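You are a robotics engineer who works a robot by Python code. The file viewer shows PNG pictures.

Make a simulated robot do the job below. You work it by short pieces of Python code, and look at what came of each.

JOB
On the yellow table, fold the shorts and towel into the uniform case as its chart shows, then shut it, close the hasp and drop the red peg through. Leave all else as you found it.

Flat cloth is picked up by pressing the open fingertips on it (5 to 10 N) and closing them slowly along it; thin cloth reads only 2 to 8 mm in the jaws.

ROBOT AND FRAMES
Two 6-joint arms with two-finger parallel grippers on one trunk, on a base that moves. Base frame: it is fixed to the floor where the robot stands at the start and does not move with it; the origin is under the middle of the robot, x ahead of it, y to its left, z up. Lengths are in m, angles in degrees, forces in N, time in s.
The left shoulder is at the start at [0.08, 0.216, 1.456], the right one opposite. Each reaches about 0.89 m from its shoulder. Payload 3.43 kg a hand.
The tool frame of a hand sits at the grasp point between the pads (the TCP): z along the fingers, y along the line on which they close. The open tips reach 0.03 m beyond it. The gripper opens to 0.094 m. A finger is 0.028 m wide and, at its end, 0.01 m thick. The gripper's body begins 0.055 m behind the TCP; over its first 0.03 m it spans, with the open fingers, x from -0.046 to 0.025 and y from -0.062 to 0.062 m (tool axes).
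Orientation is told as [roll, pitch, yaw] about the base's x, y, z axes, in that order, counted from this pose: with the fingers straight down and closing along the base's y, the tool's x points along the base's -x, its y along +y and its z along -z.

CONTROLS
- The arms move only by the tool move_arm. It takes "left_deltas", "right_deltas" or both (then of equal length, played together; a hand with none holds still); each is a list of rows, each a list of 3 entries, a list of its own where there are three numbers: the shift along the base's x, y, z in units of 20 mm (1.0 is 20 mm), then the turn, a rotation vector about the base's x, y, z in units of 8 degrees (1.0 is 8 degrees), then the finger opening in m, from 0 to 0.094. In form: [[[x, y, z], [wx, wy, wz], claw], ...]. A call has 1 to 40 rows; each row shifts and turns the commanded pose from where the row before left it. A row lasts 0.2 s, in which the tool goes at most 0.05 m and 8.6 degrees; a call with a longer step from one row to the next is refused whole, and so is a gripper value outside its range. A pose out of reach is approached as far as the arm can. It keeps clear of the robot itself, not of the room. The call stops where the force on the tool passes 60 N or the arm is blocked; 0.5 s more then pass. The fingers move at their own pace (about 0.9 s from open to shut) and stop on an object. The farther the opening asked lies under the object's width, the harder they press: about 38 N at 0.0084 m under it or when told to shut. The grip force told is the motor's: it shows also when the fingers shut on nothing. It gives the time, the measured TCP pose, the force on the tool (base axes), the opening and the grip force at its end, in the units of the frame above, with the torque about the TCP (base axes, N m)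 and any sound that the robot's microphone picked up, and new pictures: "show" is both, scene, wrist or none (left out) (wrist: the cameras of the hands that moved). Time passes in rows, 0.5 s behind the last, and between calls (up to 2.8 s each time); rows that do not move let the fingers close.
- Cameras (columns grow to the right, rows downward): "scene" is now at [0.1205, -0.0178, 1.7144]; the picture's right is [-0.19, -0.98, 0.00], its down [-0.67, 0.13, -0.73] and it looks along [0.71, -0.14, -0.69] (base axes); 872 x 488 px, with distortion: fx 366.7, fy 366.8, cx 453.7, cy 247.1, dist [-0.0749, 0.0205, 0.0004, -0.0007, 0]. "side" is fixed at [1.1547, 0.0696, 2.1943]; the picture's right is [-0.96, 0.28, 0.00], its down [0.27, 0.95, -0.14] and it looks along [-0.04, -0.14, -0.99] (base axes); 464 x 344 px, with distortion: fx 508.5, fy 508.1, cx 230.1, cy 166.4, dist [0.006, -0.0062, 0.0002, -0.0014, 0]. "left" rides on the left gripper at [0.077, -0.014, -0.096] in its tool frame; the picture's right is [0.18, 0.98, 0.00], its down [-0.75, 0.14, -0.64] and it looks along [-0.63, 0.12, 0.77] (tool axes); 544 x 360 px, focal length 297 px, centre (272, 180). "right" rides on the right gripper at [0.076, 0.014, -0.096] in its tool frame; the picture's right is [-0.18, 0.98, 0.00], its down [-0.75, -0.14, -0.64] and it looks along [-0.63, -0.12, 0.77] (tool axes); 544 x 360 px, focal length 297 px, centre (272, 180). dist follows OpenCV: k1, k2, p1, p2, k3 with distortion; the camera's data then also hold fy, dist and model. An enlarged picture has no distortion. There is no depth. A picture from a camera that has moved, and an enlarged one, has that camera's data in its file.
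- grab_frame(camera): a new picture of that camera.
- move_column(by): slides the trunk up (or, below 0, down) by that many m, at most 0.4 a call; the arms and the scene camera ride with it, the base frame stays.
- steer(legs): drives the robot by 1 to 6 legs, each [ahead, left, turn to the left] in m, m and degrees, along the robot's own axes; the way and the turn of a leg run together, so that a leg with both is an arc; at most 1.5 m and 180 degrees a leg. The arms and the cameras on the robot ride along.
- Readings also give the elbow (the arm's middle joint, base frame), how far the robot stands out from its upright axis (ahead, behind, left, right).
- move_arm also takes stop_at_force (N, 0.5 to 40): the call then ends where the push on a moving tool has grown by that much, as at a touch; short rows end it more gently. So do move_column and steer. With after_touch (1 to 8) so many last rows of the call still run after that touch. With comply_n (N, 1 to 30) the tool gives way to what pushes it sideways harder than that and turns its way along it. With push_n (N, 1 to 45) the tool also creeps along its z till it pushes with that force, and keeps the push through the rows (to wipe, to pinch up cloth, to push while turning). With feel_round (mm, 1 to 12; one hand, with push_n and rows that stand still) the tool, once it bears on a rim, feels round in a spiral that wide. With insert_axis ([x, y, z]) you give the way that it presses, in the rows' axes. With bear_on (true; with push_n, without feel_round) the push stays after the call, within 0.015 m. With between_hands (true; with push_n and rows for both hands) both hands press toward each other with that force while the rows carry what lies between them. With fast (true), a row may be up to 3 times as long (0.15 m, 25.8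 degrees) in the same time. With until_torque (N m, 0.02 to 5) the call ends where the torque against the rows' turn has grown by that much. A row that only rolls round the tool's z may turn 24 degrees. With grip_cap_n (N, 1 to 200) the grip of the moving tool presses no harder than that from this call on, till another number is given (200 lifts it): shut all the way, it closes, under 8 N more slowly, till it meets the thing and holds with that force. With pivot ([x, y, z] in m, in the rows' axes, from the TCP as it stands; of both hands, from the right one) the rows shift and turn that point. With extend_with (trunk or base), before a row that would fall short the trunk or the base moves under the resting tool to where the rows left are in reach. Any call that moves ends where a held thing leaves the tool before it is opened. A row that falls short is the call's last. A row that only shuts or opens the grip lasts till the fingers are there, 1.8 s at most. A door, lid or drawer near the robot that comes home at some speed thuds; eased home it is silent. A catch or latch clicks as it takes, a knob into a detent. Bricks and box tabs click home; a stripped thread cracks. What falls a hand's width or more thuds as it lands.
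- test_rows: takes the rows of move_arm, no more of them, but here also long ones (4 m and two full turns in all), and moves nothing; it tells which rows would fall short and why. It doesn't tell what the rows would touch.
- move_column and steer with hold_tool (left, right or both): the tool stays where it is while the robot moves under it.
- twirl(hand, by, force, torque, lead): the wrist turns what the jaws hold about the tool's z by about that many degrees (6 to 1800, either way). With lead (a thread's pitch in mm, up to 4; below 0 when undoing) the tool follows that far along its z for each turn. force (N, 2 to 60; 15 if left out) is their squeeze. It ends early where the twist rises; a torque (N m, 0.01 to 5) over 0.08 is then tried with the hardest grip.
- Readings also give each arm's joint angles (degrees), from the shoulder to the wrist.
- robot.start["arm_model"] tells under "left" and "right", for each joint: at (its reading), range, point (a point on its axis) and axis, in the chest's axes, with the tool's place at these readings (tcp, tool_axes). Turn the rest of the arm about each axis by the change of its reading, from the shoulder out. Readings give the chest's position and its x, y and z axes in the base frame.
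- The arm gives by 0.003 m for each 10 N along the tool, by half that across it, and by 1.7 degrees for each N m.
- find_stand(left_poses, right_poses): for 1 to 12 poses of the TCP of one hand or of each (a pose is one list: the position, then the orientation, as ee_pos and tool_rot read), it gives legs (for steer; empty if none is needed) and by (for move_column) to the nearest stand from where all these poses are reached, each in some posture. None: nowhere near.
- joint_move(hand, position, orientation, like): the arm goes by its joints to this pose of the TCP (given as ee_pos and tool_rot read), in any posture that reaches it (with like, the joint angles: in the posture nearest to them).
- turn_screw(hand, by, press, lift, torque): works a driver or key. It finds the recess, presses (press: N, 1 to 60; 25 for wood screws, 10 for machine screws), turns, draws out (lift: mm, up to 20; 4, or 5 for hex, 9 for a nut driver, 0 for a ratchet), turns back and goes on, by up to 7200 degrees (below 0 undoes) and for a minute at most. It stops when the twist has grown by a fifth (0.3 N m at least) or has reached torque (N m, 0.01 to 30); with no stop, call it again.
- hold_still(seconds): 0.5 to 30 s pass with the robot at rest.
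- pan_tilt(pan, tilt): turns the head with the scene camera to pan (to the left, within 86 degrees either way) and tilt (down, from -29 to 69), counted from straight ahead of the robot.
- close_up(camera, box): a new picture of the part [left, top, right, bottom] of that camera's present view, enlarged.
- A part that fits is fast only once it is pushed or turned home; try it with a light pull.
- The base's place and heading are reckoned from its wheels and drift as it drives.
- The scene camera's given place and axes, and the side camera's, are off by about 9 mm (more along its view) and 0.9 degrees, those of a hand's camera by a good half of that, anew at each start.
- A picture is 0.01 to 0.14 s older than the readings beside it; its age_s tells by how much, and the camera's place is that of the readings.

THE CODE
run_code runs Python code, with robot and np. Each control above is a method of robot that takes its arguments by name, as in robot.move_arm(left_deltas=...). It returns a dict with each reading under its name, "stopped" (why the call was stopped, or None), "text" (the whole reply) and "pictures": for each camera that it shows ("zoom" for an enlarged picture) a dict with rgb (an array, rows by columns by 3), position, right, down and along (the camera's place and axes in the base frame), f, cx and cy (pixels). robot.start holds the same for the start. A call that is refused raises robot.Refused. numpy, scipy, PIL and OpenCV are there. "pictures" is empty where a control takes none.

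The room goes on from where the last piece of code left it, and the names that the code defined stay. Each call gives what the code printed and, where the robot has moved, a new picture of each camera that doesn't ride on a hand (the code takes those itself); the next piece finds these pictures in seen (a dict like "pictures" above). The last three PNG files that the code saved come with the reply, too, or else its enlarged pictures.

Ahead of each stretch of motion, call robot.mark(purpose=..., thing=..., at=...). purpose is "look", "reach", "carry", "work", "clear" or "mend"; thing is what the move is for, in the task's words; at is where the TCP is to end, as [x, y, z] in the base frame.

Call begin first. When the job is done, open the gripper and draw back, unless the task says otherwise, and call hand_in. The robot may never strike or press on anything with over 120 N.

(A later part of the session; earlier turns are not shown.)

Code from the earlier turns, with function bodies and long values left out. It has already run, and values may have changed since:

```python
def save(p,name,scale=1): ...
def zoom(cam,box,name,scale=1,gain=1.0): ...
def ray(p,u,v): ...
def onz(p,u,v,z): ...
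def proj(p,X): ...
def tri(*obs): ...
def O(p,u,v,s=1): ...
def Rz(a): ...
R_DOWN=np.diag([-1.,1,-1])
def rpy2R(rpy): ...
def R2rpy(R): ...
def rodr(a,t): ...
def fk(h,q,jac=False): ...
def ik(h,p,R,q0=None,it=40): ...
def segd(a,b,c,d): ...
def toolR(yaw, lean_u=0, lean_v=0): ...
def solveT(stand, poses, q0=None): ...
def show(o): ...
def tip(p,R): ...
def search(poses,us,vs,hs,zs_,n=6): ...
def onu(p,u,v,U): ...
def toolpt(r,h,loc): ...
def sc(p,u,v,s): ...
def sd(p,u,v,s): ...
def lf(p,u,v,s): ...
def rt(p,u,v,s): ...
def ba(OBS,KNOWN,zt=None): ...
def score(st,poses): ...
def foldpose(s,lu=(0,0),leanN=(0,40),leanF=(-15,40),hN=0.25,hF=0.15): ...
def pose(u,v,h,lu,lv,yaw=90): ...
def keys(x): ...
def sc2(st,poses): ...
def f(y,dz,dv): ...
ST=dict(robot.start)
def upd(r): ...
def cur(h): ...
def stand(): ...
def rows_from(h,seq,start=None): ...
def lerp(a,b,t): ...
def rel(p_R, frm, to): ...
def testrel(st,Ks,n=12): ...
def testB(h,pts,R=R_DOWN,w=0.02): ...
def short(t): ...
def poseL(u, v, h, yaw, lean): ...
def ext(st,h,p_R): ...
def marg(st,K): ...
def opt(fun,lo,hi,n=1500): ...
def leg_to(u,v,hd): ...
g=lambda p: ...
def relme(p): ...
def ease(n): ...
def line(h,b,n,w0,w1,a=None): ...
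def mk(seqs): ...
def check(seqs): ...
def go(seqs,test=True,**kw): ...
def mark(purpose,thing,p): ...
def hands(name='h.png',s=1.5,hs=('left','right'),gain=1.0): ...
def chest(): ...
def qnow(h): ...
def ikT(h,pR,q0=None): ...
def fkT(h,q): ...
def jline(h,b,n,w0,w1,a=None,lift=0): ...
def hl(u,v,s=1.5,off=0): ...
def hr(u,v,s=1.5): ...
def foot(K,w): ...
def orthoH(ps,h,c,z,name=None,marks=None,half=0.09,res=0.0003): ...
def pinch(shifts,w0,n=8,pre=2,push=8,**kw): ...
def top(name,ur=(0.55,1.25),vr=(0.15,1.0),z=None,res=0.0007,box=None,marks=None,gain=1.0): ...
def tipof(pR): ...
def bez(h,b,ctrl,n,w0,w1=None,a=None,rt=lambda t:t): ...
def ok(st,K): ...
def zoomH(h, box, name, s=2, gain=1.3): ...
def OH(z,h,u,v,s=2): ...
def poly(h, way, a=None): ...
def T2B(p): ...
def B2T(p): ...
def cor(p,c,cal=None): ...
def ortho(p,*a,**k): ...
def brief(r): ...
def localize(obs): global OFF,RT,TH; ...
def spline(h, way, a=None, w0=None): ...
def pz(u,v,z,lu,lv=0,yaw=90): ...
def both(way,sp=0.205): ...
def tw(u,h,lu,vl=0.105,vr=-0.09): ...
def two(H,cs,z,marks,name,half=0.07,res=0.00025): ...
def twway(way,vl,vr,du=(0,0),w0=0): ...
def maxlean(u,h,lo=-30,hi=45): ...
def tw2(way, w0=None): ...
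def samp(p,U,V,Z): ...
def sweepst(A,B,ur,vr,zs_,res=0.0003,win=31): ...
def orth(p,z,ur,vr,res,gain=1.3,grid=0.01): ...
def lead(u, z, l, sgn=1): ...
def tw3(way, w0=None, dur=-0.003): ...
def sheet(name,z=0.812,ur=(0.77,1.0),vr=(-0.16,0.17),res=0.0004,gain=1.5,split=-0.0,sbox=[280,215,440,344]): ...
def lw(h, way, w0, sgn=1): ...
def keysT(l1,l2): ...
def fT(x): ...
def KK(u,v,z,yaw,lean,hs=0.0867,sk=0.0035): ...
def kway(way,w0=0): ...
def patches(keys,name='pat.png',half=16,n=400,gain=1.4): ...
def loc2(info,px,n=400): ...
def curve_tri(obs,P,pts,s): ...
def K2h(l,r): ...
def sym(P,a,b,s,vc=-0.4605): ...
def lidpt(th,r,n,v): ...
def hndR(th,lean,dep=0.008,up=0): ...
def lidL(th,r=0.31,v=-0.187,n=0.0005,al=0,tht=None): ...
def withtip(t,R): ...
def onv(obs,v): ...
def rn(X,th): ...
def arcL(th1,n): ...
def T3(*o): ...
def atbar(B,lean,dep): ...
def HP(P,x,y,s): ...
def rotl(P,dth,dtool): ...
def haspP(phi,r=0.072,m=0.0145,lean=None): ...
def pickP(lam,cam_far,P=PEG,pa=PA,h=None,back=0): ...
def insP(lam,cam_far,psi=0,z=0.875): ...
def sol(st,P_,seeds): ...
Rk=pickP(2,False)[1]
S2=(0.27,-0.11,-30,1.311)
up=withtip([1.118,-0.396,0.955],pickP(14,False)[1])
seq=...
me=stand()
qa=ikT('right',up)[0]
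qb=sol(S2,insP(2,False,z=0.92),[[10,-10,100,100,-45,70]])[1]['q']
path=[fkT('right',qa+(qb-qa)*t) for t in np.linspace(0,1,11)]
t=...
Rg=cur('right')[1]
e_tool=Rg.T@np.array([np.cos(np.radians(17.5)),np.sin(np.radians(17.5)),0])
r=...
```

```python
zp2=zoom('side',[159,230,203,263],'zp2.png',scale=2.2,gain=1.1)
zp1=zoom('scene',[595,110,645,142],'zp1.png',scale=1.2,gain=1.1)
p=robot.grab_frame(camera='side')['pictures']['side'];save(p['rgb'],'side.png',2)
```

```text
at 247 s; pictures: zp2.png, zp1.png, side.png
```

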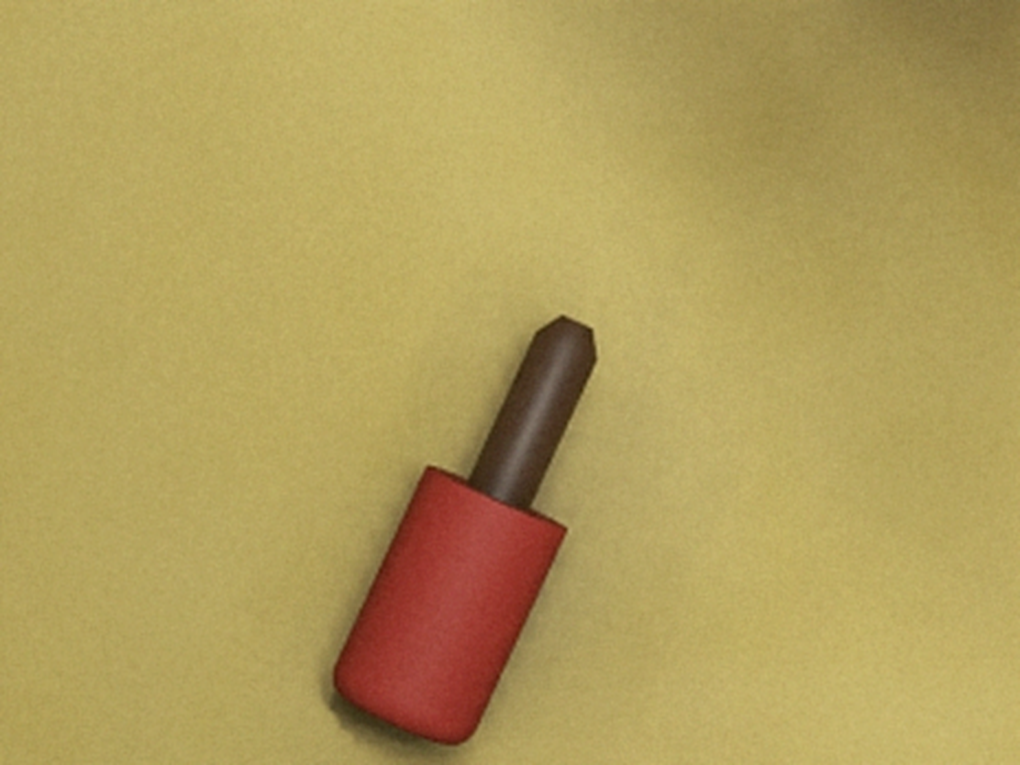

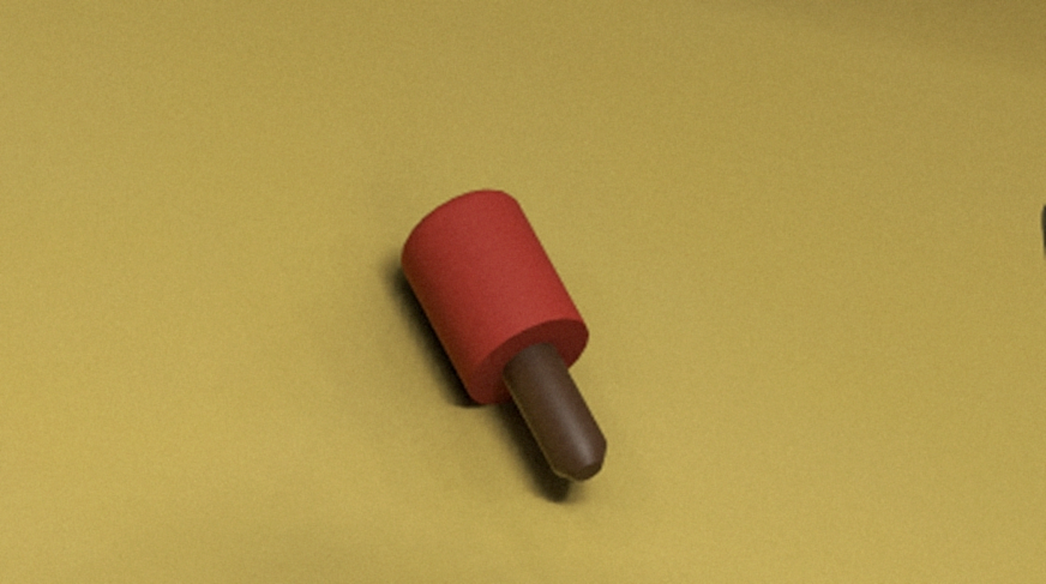

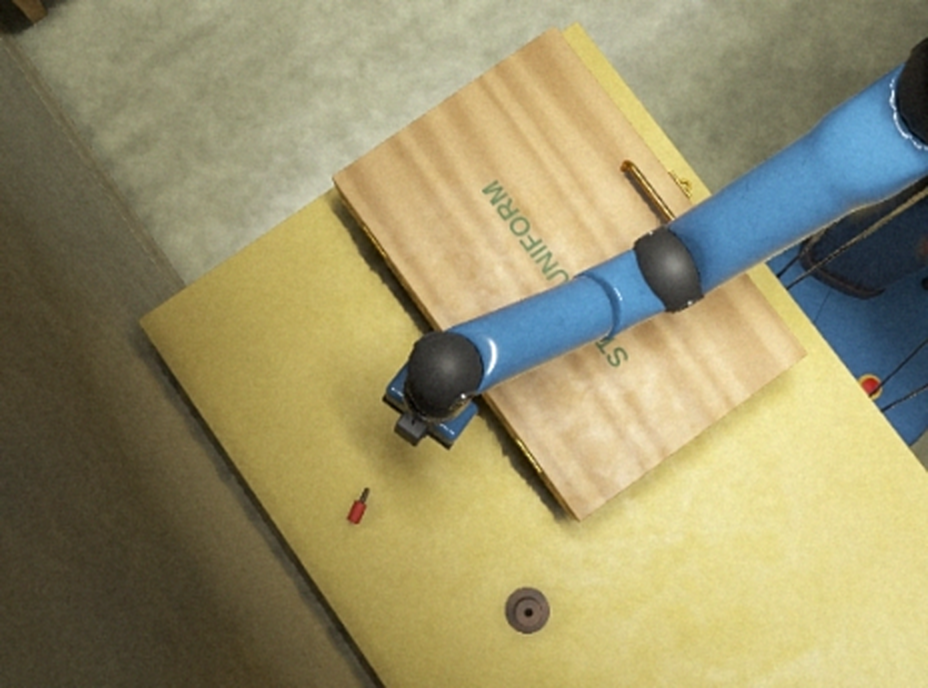

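```python
Sp=cor(zp2,'side');S1p=cor(zp1,'scene')
pp=[B2T(onz(*O(Sp,x,y,2.2),0.808)) for x,y in [(427,465),(568,529),(579,322),(400,718)]]
sh=(pp[0]+pp[1])/2;ax=pp[2]-pp[3];PA2=np.degrees(np.arctan2(-ax[1],-ax[0]))
print('shoulder',np.round(sh,4),'tip',np.round(pp[2],4),'end',np.round(pp[3],4),'angle',PA2,'len',np.linalg.norm(ax))
print('tri tip',T3(O(Sp,579,322,2.2),O(S1p,586,471,1.2)),'shoulder',T3(O(Sp,497,497,2.2),O(S1p,530,361,1.2)))
e2=ax/np.linalg.norm(ax);PEG2=sh-0.0155*e2;print(PEG2)
def pick2(lam,h=0.7995,back=0):
    R=Rz(np.radians(PA2))@rodr(np.array([0,1.,0]),np.radians(-lam))@R_DOWN
    t=np.array([PEG2[0],PEG2[1],h+0.014*np.sin(np.radians(lam))]);t[:2]+=R[:2,2]*0.008
    return withtip(t-back*R[:,2],R)
for st in [(0.3665,-0.179,60,1.22),(0.3665,-0.25,55,1.22),(0.3665,-0.28,55,1.22),(0.3665,-0.28,60,1.22),(0.37,-0.28,65,1.24),(0.37,-0.28,60,1.20),(0.37,-0.25,50,1.17)]:
    for lam in (0,4):
        P_=pick2(lam);s,o=sol(st,P_,[[50,50,40,0,-90,-30]]);print(st,lam,'ext %.3f'%ext(st,'right',P_),np.round(o['q']),round(o['e'],4),np.round(o['el'],2),np.round(o['fa'],2))
```

```text
shoulder [ 1.2376 -0.3687  0.808 ] tip [ 1.2185 -0.3796  0.808 ] end [ 1.2611 -0.3546  0.808 ] angle 30.41101434335699 len 0.04936219716092649
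tri tip (array([ 1.2186, -0.38  ,  0.8054]), [0.0003, 0.0003]) shoulder (array([ 1.2378, -0.3693,  0.8054]), [0.0005, 0.0005])
[ 1.251  -0.3608  0.808 ]
(0.3665, -0.179, 60, 1.22) 0 ext 0.698 [ 72.  60.  32.  -0. -91. -43.] 0.0148 [ 0.94 -0.29  1.14] [ 1.03 -0.31  1.08]
(0.3665, -0.179, 60, 1.22) 4 ext 0.687 [ 73.  67.  15.   3. -79. -44.] 0.0029 [ 0.94 -0.3   1.13] [ 1.03 -0.32  1.08]
(0.3665, -0.25, 55, 1.22) 0 ext 0.690 [ 60.  66.  18.  -0. -84. -35.] 0.0062 [ 0.94 -0.34  1.14] [ 1.03 -0.34  1.08]
(0.3665, -0.25, 55, 1.22) 4 ext 0.677 [ 60.  61.  29.   2. -86. -36.] 0.0 [ 0.92 -0.34  1.07] [ 1.02 -0.35  1.04]
(0.3665, -0.28, 55, 1.22) 0 ext 0.688 [ 57.  66.  17.  -0. -83. -32.] 0.004 [ 0.94 -0.35  1.13] [ 1.04 -0.35  1.08]
(0.3665, -0.28, 55, 1.22) 4 ext 0.675 [ 58.  60.  31.   2. -87. -33.] 0.0001 [ 0.92 -0.35  1.07] [ 1.02 -0.36  1.03]
(0.3665, -0.28, 60, 1.22) 0 ext 0.685 [ 64.  68.  12.  -0. -81. -34.] 0.0008 [ 0.94 -0.34  1.12] [ 1.04 -0.35  1.07]
(0.3665, -0.28, 60, 1.22) 4 ext 0.672 [ 64.  58.  34.   2. -89. -35.] 0.0 [ 0.92 -0.34  1.06] [ 1.02 -0.35  1.03]
(0.37, -0.28, 65, 1.24) 0 ext 0.686 [ 70.  67.  12.  -0. -79. -36.] 0.002 [ 0.95 -0.33  1.13] [ 1.04 -0.34  1.08]
(0.37, -0.28, 65, 1.24) 4 ext 0.674 [ 71.  57.  32.   2. -86. -37.] 0.0001 [ 0.92 -0.33  1.08] [ 1.02 -0.35  1.04]
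(0.37, -0.28, 60, 1.2) 0 ext 0.676 [ 64.  62.  30.  -0. -92. -34.] 0.0 [ 0.93 -0.34  1.06] [ 1.04 -0.35  1.03]
(0.37, -0.28, 60, 1.2) 4 ext 0.664 [ 64.  57.  41.   2. -94. -35.] 0.0 [ 0.92 -0.34  1.03] [ 1.02 -0.35  1.01]
(0.37, -0.25, 50, 1.17) 0 ext 0.679 [ 53.  66.  26.  -0. -92. -33.] 0.0 [ 0.93 -0.34  1.06] [ 1.04 -0.35  1.03]
(0.37, -0.25, 50, 1.17) 4 ext 0.666 [ 54.  60.  39.   2. -96. -34.] 0.0001 [ 0.92 -0.35  1.02] [ 1.02 -0.36  1.  ]
at 247 s; pictures: none, as the robot has not moved
```

```python
me=stand();S3=(0.37,-0.27,60,me[3]);c=cur('right');q=qnow('right')
lg=leg_to(*S3[:3]);print(lg)
for t in np.linspace(0,1,5):
    th=np.radians(lg[2])*t;thf=np.radians(lg[2])
    d=Rz(np.radians(me[2])+th/2)@np.array([lg[0],lg[1],0])*t*(np.sin(th/2)/(th/2) if th else 1)
    st=(me[0]+d[0],me[1]+d[1],me[2]+np.degrees(th),me[3]);o=solveT(st,{'right':c},{'right':q})['right'];q=o['q'];print(np.round(st,3),np.round(q),round(o['e'],4),np.round(o['el'],2))
t=robot.test_rows(right_deltas=rows_from('right',[lerp(c,rel(c,S3,me),x)+(0.0,) for x in np.linspace(0.1,1,10)]+[rel(pick2(3,back=0.05),S3[:3]+(1.2,),me)+(0.03,),rel(pick2(3),S3[:3]+(1.2,),me)+(0.03,)]));print(t['text'])
```

```text
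[-0.06042701575323738, -0.06986503636780403, 33.800202303989686]
[ 0.366 -0.179 26.2    1.311] [  34.   37.   85.    7. -110.  -23.] 0.0 [ 0.78 -0.37  1.04]
[ 0.362 -0.202 34.65   1.311] [  44.   35.   90.    7. -112.  -23.] 0.0001 [ 0.78 -0.37  1.03]
[ 0.361 -0.225 43.1    1.311] [  53.   32.   94.    7. -114.  -24.] 0.0001 [ 0.79 -0.37  1.02]
[ 0.364 -0.248 51.55   1.311] [  63.   31.   97.    8. -115.  -25.] 0.0007 [ 0.79 -0.36  1.02]
[ 0.37  -0.27  60.     1.311] [  73.   29.  100.    8. -115.  -26.] 0.0094 [ 0.8  -0.35  1.01]
right hand would fall short: row 5, 6, 7, 8, 9, 10 (row 5: joint 5 at its end (1 is at the shoulder); short by 0.024 m and 2.0 degrees; another posture of the arm reaches the last pose; with extend_with the robot looks for a place from which the rows are in reach)
at 247 s; pictures: scene, side
```

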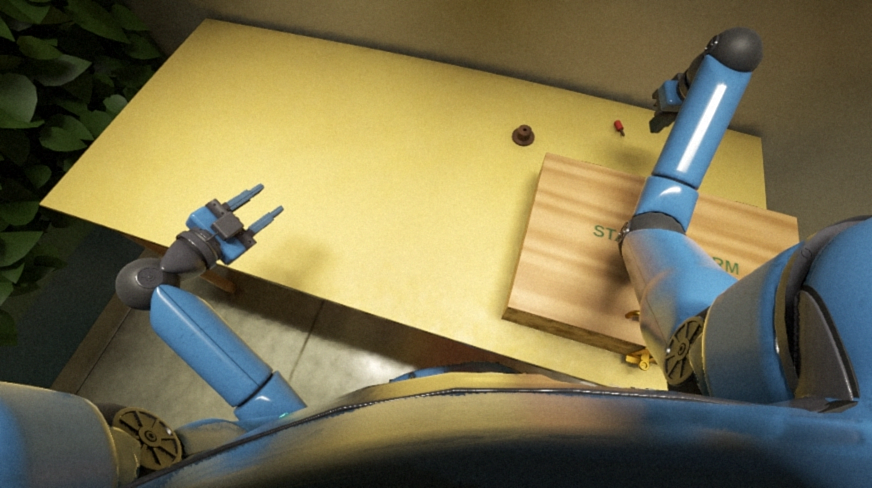

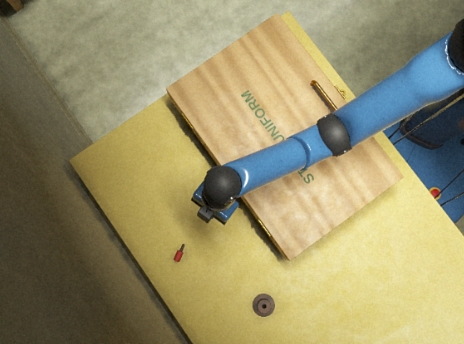

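```python
hov=pick2(4,h=0.9495)
o=sol(S3,hov,[[60,50,40,0,-90,-30]])[1];print(np.round(o['q']),np.round(o['el'],2),ext(S3,'right',hov))
mark('mend','red peg: pick it up again',pick2(2)[0])
r=brief(robot.steer(legs=[lg]))
seq=jline('right',hov,14,0.0,0.032)
print([np.round(tipof(s[:2]),3).tolist() for s in seq[::3]])
r=go({'right':seq})
H=hands('h.png',s=2.5,hs=('right',),gain=1.2)
```

```text
[  65.   58.   46.    2. -100.  -35.] [ 0.92 -0.34  1.15] 0.6559120203734305
t=249.3 stop=None stand=[ 0.37  -0.27  61.     1.311]
 left tip=[0.3855 0.2976 0.985 ] z=[ 0.84  0.39 -0.37] F=[-2.7  1.5  1. ] w=0.0395 g=0.0 q=[ 36.  -5. 124.  62. -86. -96.]
 right tip=[ 1.1124 -0.0215  0.9549] z=[ 0.15  0.19 -0.97] F=[-1.8 -2.7 -0.3] w=0.0000 g=8.4 q=[  35.   37.   86.    7. -110.  -23.] 
[[1.123, -0.033, 0.954], [1.169, -0.09, 0.952], [1.215, -0.174, 0.95], [1.243, -0.268, 0.949], [1.251, -0.344, 0.95]]
t=253.1 stop=None stand=[ 0.37  -0.27  60.9    1.311]
 left tip=[0.3859 0.2972 0.9852] z=[ 0.84  0.39 -0.37] F=[-2.7  1.2  1.3] w=0.0395 g=0.1 q=[ 36.  -5. 124.  62. -86. -96.]
 right tip=[ 1.2509 -0.3605  0.9503] z=[ 0.06  0.04 -1.  ] F=[0.3 0.6 1. ] w=0.0323 g=0.0 q=[  67.   57.   46.    2. -100.  -36.]
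at 253 s; pictures: scene, side, h.png
```

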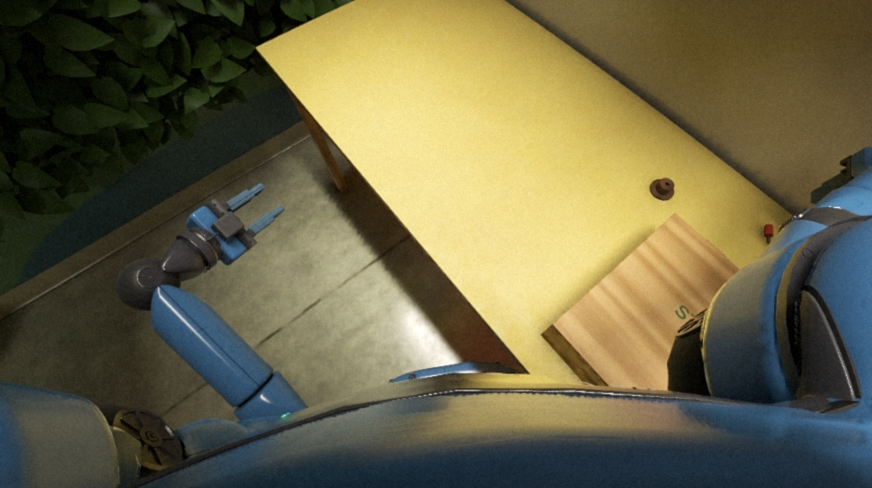

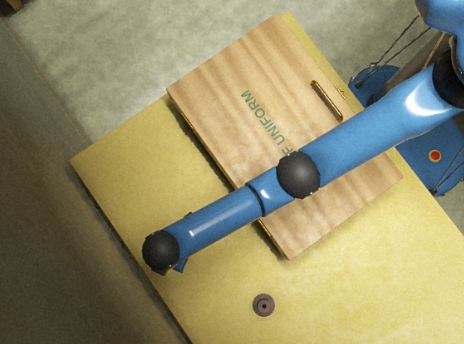

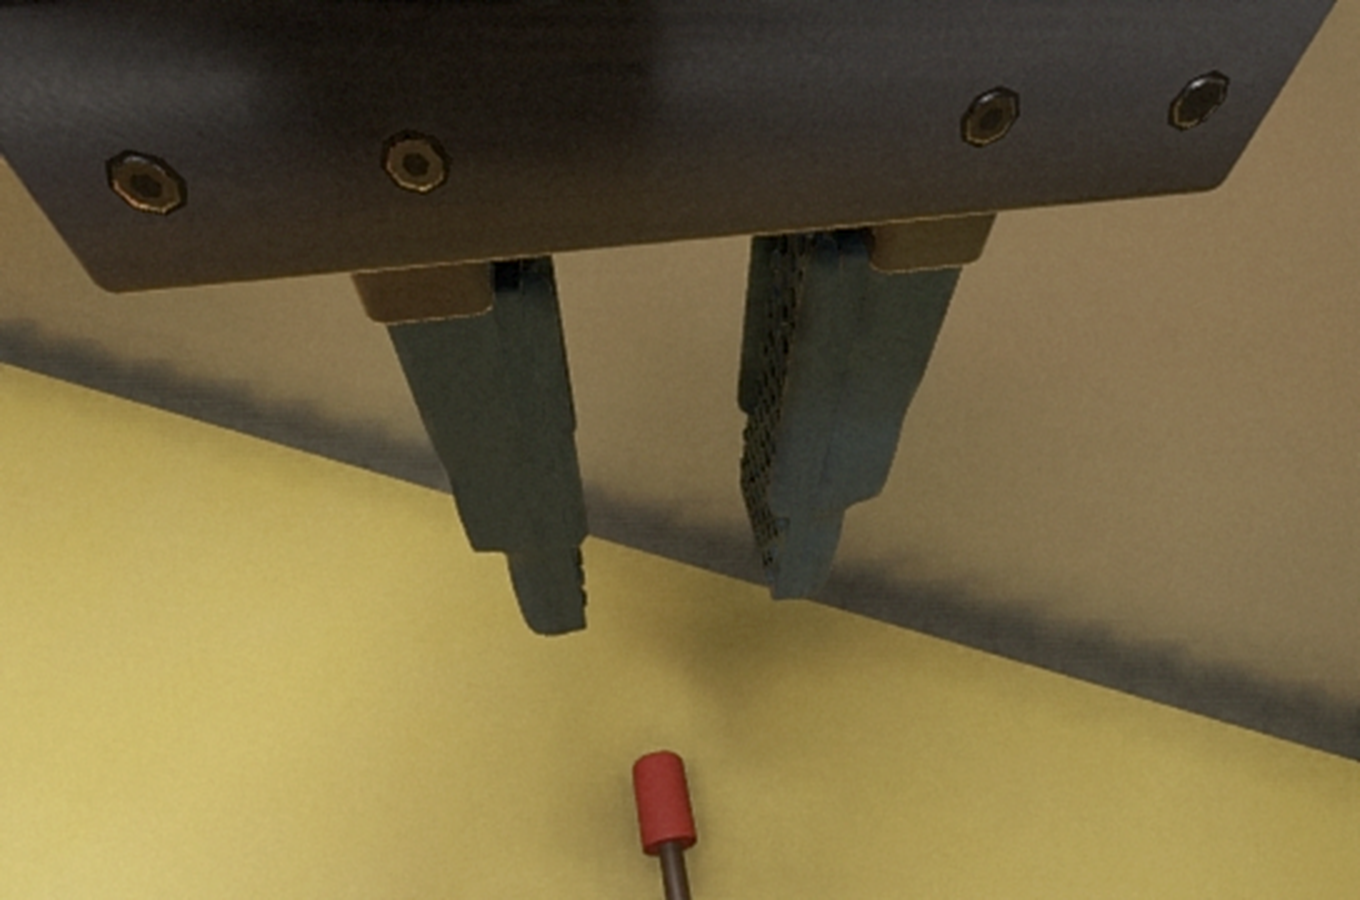

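```python
za=zoomH('right',[225,280,305,360],'za.png',s=1.5,gain=1.2);ZA=cor(za,'right')
r=brief(robot.move_column(by=-0.11))
zb=zoomH('right',[215,190,325,320],'zb.png',s=1.5,gain=1.4)
H=hands('h.png',s=2.5,hs=('right',),gain=1.2)
```

```text
t=255.0 stop=None stand=[ 0.37  -0.27  60.9    1.201]
 left tip=[0.3861 0.2973 0.8758] z=[ 0.84  0.39 -0.37] F=[-1.5  1.9  2.7] w=0.0395 g=0.0 q=[ 35.  -4. 124.  62. -86. -95.]
 right tip=[ 1.251  -0.3599  0.8414] z=[ 0.06  0.04 -1.  ] F=[-0.4  1.8  1.7] w=0.0323 g=0.1 q=[  67.   57.   46.    2. -100.  -36.]
at 255 s; pictures: scene, side, za.png, zb.png, h.png
```

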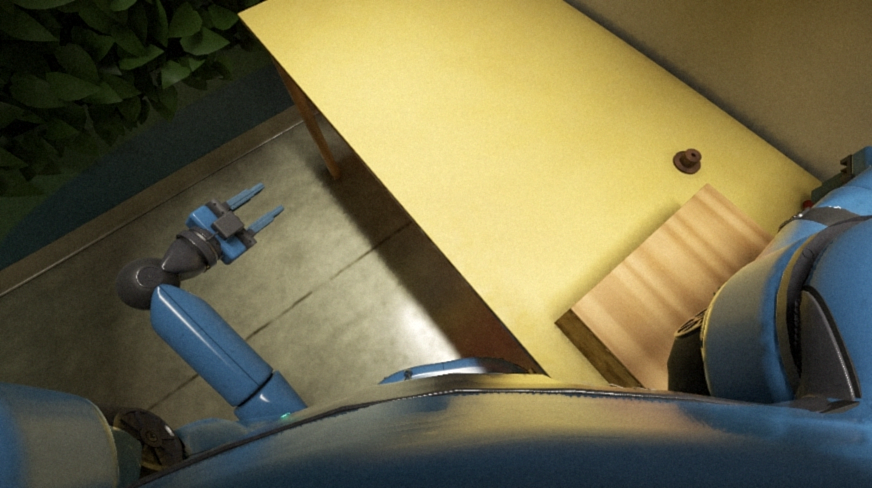

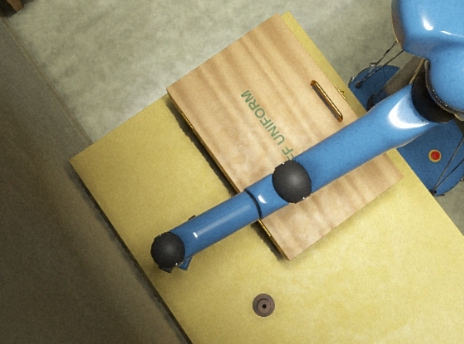

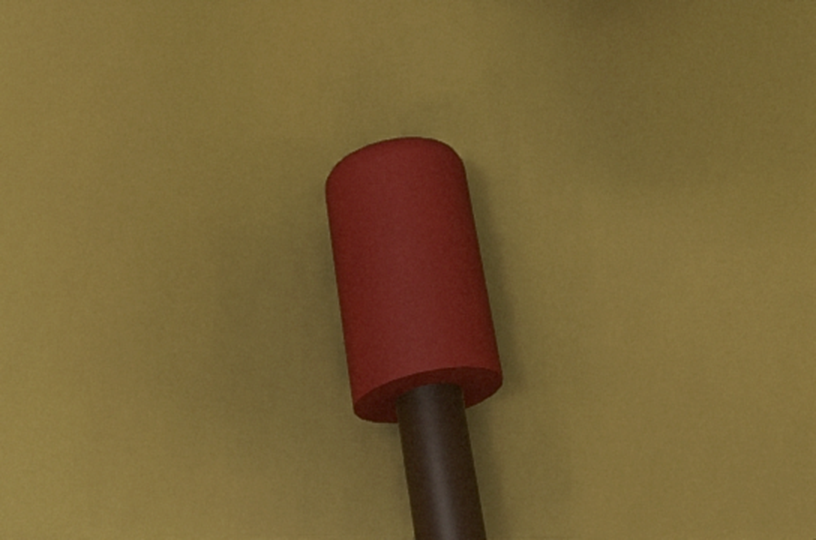

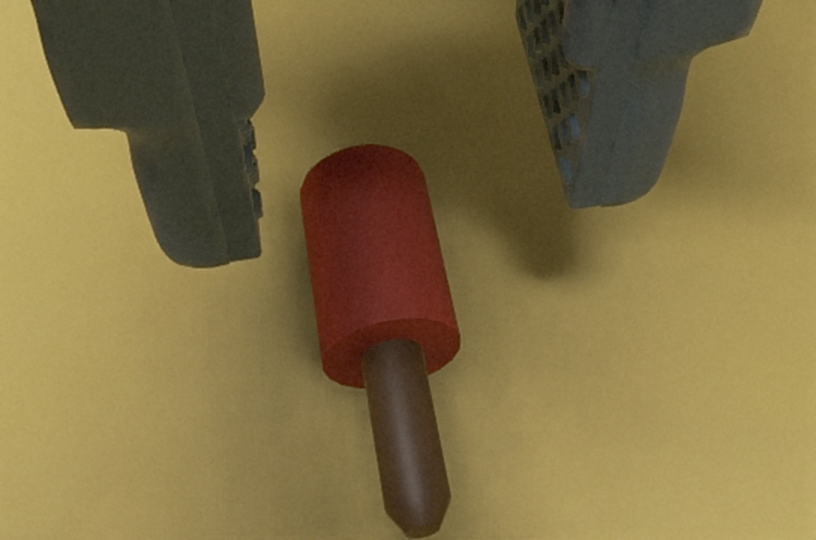

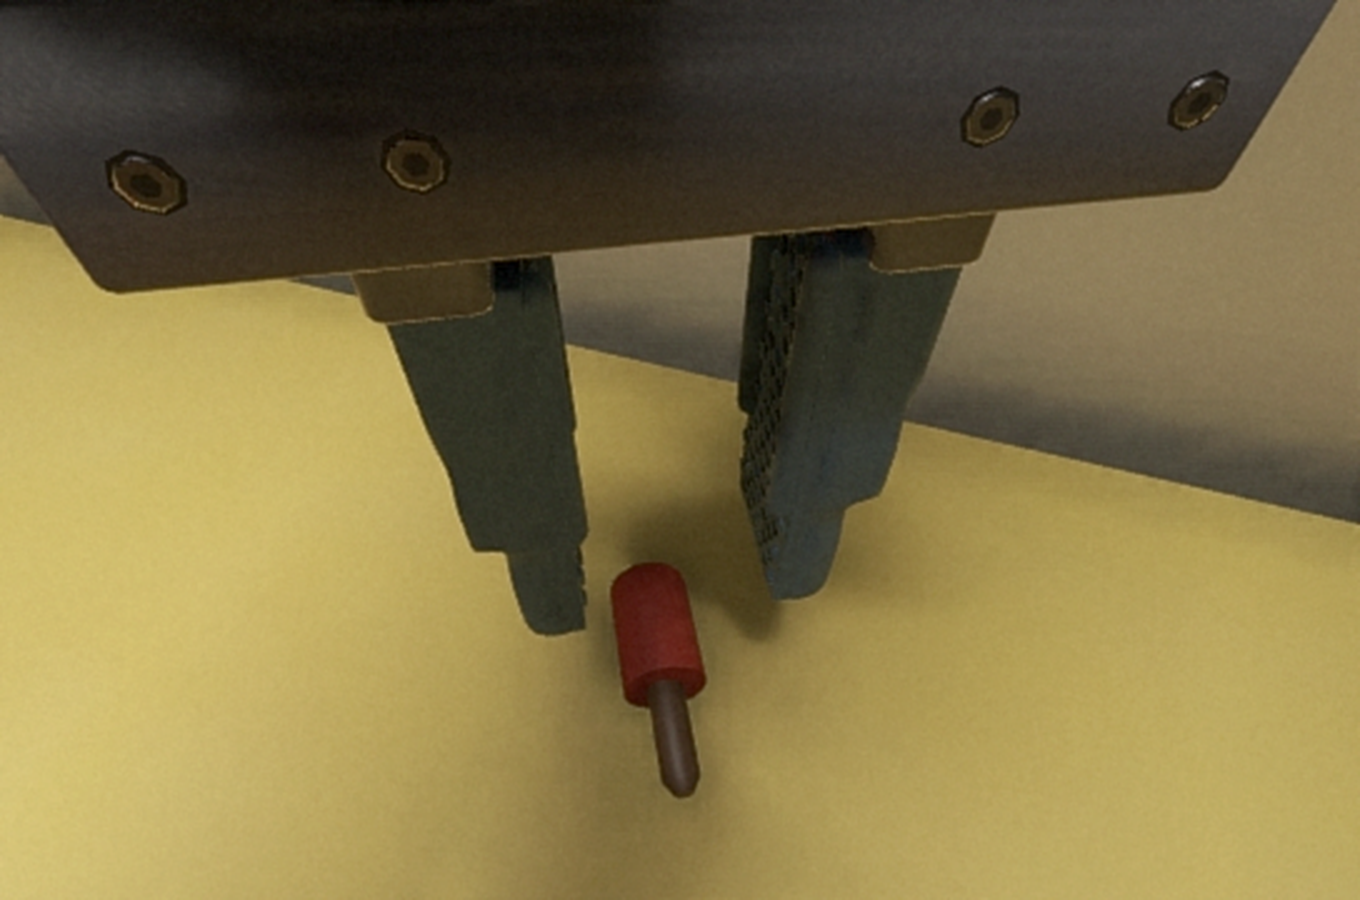

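```python
print('shoulder',T3(OH(za,'right',428,395,1.5),OH(zb,'right',391,353,1.5)))
for nm,z_,a_,b_ in [('a',za,(353,410),(503,379)),('b',zb,(322,366),(460,339))]:
    for z in (0.806,0.809,0.812):
        A_,B_=[B2T(onz(*OH(z_,'right',*q_,1.5),z)) for q_ in (a_,b_)];print(nm,z,np.round((A_+B_)/2,4),round(np.linalg.norm(A_-B_),4))
for z in (0.809,):
    tp=B2T(onz(*OH(zb,'right',421,526,1.5),z));shd=B2T(onz(*OH(zb,'right',391,353,1.5),z));en=B2T(onz(*OH(zb,'right',362,178,1.5),z))
    print(np.round(tp,4),np.round(shd,4),np.round(en,4),np.degrees(np.arctan2((en-tp)[1],(en-tp)[0])))
```

```text
shoulder (array([ 1.2363, -0.3631,  0.8135]), [0.0006, 0.0006])
a 0.806 [ 1.2381 -0.3616  0.806 ] 0.0183
a 0.809 [ 1.2373 -0.362   0.809 ] 0.0181
a 0.812 [ 1.2365 -0.3623  0.812 ] 0.0179
b 0.806 [ 1.24   -0.3622  0.806 ] 0.0185
b 0.809 [ 1.2387 -0.3628  0.809 ] 0.0181
b 0.812 [ 1.2373 -0.3634  0.812 ] 0.0178
[ 1.2196 -0.3737  0.809 ] [ 1.2386 -0.3628  0.809 ] [ 1.2623 -0.3494  0.809 ] 29.665081000424028
at 255 s; pictures: none, as the robot has not moved
```

```python
PA2=29.9;e2=np.array([np.cos(np.radians(PA2)),np.sin(np.radians(PA2)),0]);PEG2=np.array([1.2378,-0.3628,0.809])+0.0145*e2
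seq=spline('right',[(pick2(2,h=0.820),4,0.031),(pick2(1.5,h=0.8045),4,0.028)],w0=0.032)
r=go({'right':seq})
c=cur('right');seq=[(c[0]+np.array([0,0,-0.0012])*(i+1),c[1],0.028) for i in range(8)]
r=go({'right':seq},stop_at_force=5)
zb=zoomH('right',[205,160,335,300],'zb.png',s=2,gain=1.6)
```

```text
t=256.9 stop=None stand=[ 0.37  -0.27  60.9    1.201]
 left tip=[0.3864 0.2974 0.8754] z=[ 0.84  0.39 -0.37] F=[-1.4  1.7  2.9] w=0.0395 g=0.0 q=[ 35.  -5. 124.  62. -86. -95.]
 right tip=[ 1.2506 -0.3554  0.8041] z=[ 0.03  0.01 -1.  ] F=[-0.7 -0.1  1. ] w=0.0293 g=0.1 q=[ 66.  59.  36.   1. -94. -35.] 
t=258.8 stop=stopped in row 7 (right hand): the force on the tool changed by as much as was asked; the commanded pose now lies on the row's line, as far along as the tool got stand=[ 0.37  -0.27  60.9    1.201]
 left tip=[0.3859 0.2975 0.8751] z=[ 0.84  0.39 -0.37] F=[-1.9  2.   2.7] w=0.0395 g=0.1 q=[ 35.  -5. 124.  62. -86. -95.]
 right tip=[ 1.2504 -0.3557  0.801 ] z=[ 0.03  0.01 -1.  ] F=[ 0.3 -0.6  2.2] w=0.0293 g=0.0 q=[ 66.  59.  36.   1. -94. -35.] {'stopped in row 7 (right hand)': "the force on the tool changed by as much as was asked; the commanded pose now lies on the row's line, as far along as the tool got"}
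at 259 s; pictures: scene, side, zb.png
```

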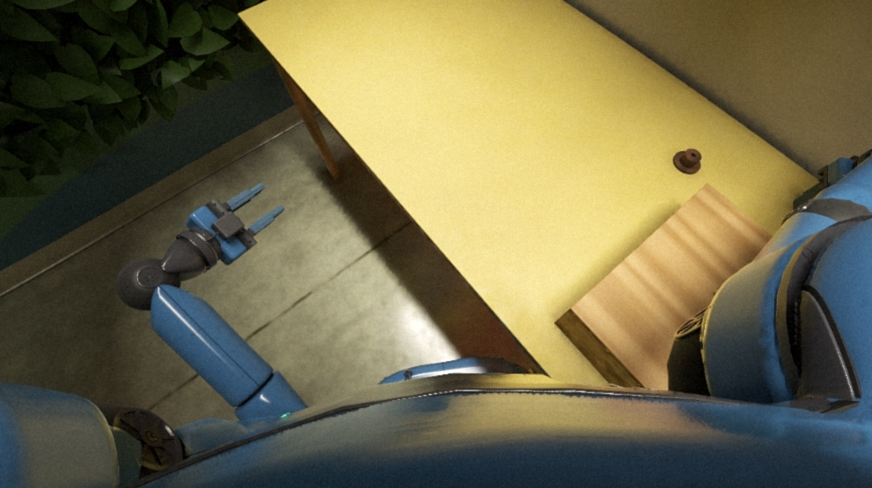

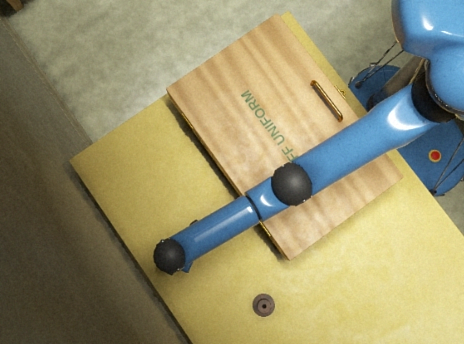

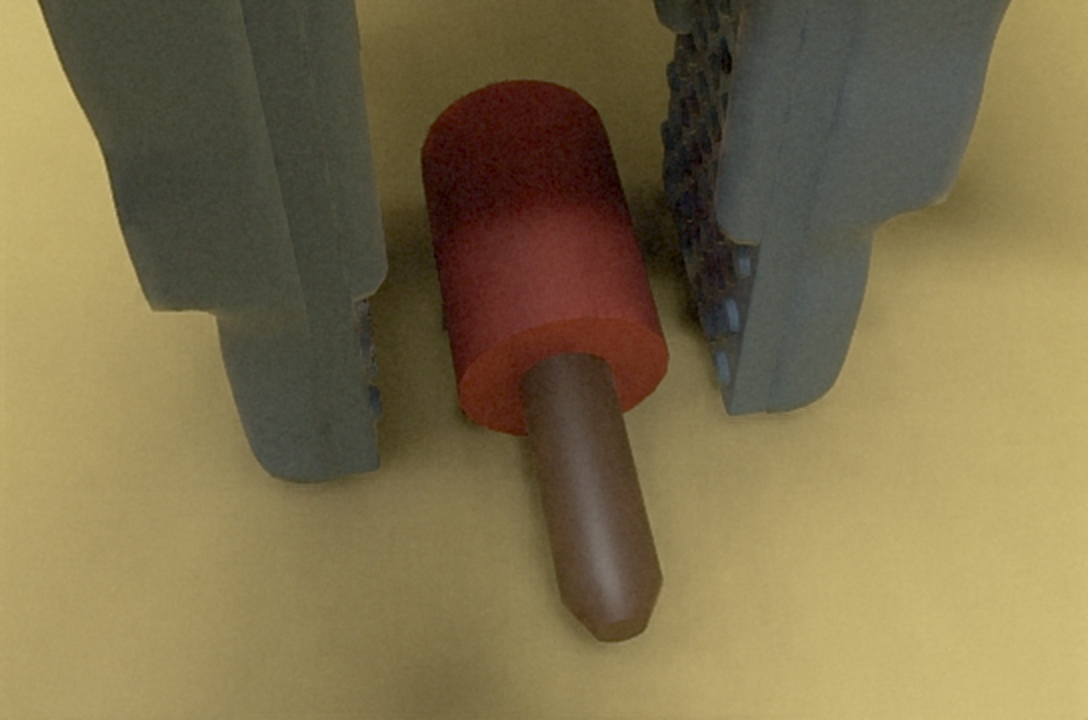

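```python
c=cur('right');sh_=c[1]@np.array([0,-0.001,0])
seq=[(c[0]+sh_,c[1],0.024),(c[0]+sh_,c[1],0.019),(c[0]+sh_,c[1],0.0158)]
r=go({'right':seq},grip_cap_n=9)
zb=zoomH('right',[205,160,335,300],'zb.png',s=2,gain=1.6)
```

```text
t=261.4 stop=None stand=[ 0.37  -0.27  60.9    1.201]
 left tip=[0.3859 0.2976 0.8751] z=[ 0.84  0.39 -0.37] F=[-1.9  2.   2.7] w=0.0395 g=0.0 q=[ 35.  -5. 124.  62. -86. -95.]
 right tip=[ 1.2508 -0.3565  0.801 ] z=[ 0.02  0.01 -1.  ] F=[-0.4 -0.3  1.5] w=0.0172 g=8.6 q=[ 66.  59.  35.   1. -93. -35.] {'left_mean force': [-2.4, 1.25, 2.75], 'right_mean force': [-0.01, -0.91, 2.15]}
at 261 s; pictures: scene, side, zb.png
```

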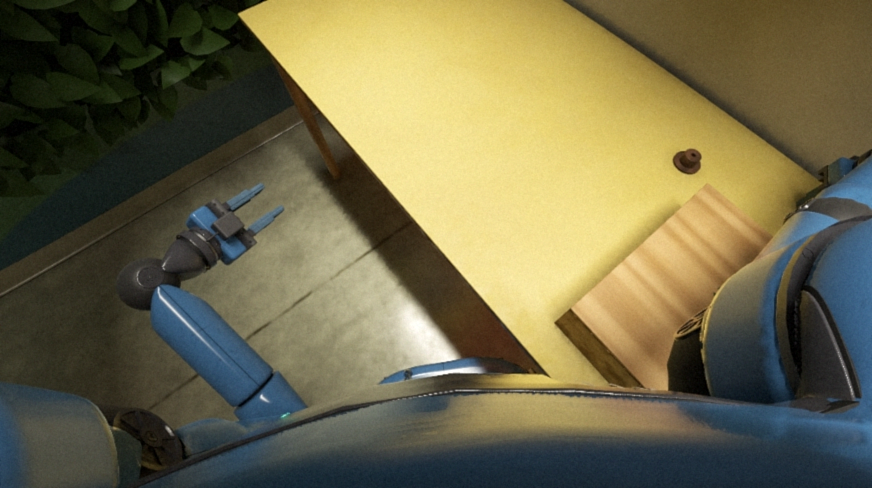

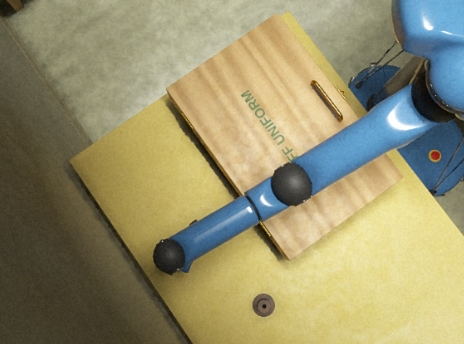

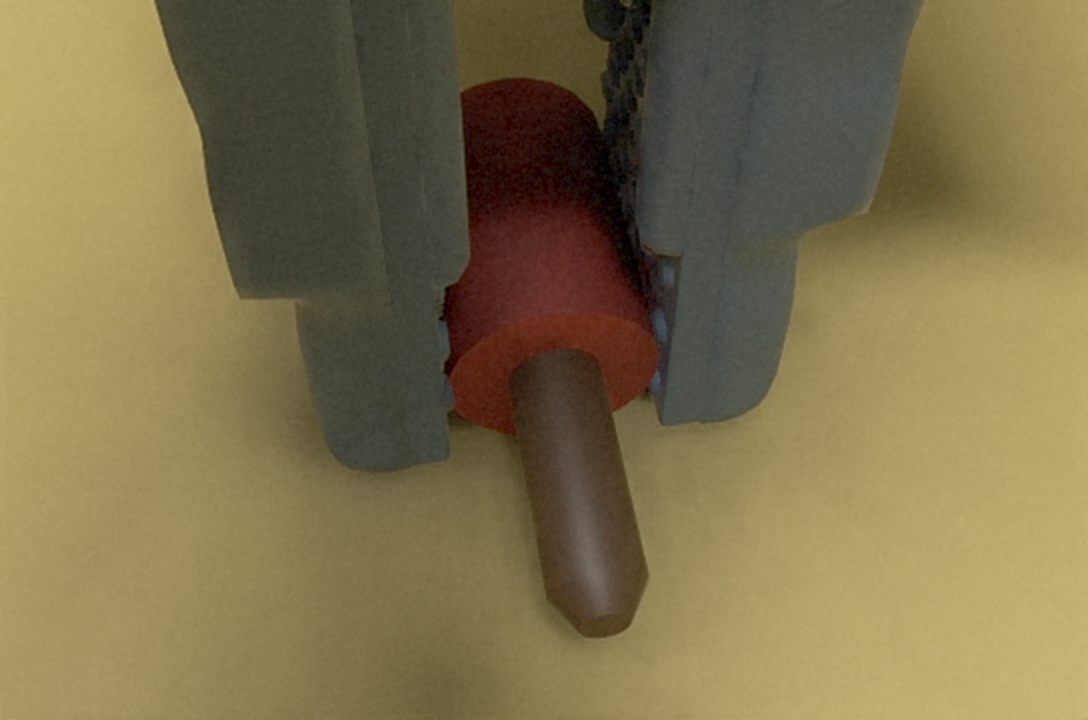

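```python
WG=0.0158;c=cur('right');Rg=c[1];e_tool=Rg.T@(-e2)
mark('carry','red peg',[0.612,-0.4605,0.872])
seq=line('right',(c[0]+np.array([-0.008,-0.001,0.014]),c[1]),5,WG,WG)
r=go({'right':seq})
def pegpic(name):
    z=robot.close_up(camera='right',box=[544-335,360-300,544-205,360-160])['pictures']['zoom']
    rgb=(255*(z['rgb']/255.)**(1/1.6)).astype(np.uint8)[::-1,::-1];save(np.ascontiguousarray(rgb),name,2);return z
z1=pegpic('z1.png')
```

```text
t=262.7 stop=None stand=[ 0.37  -0.27  60.9    1.201]
 left tip=[0.3861 0.2975 0.8751] z=[ 0.84  0.39 -0.37] F=[-1.9  1.9  2.8] w=0.0395 g=0.1 q=[ 35.  -5. 124.  62. -86. -95.]
 right tip=[ 1.2435 -0.3584  0.8142] z=[ 0.03  0.01 -1.  ] F=[-1.3 -1.1 -0.1] w=0.0172 g=7.4 q=[ 66.  57.  43.   1. -98. -35.]
at 263 s; pictures: scene, side, z1.png
```

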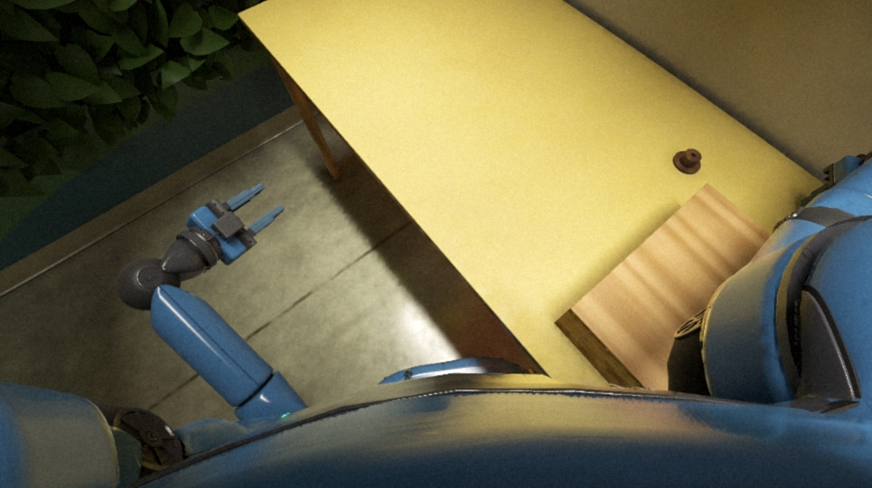

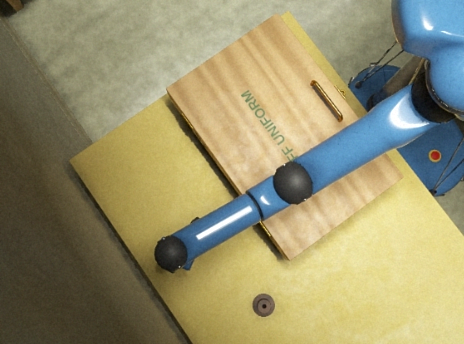

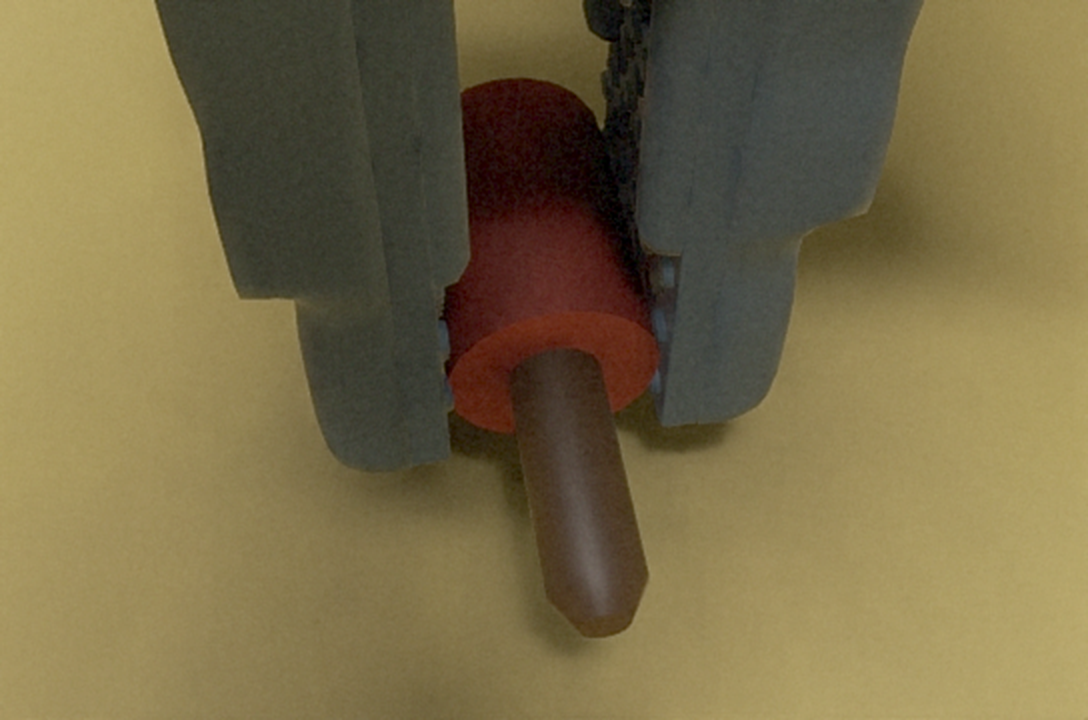

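```python
z1b=pegpic('z1.png')
r=brief(robot.move_column(by=0.15))
z2=pegpic('z2.png')
```

```text
t=265.1 stop=None stand=[ 0.37 -0.27 60.9   1.35]
 left tip=[0.3868 0.2974 1.0247] z=[ 0.84  0.39 -0.37] F=[-1.3 -0.2  2.5] w=0.0395 g=0.0 q=[ 35.  -5. 124.  62. -86. -95.]
 right tip=[ 1.2431 -0.3573  0.9634] z=[ 0.02  0.01 -1.  ] F=[-0.8 -1.2 -1.6] w=0.0172 g=7.5 q=[ 66.  57.  43.   1. -98. -35.]
at 265 s; pictures: scene, side, z1.png, z2.png
```

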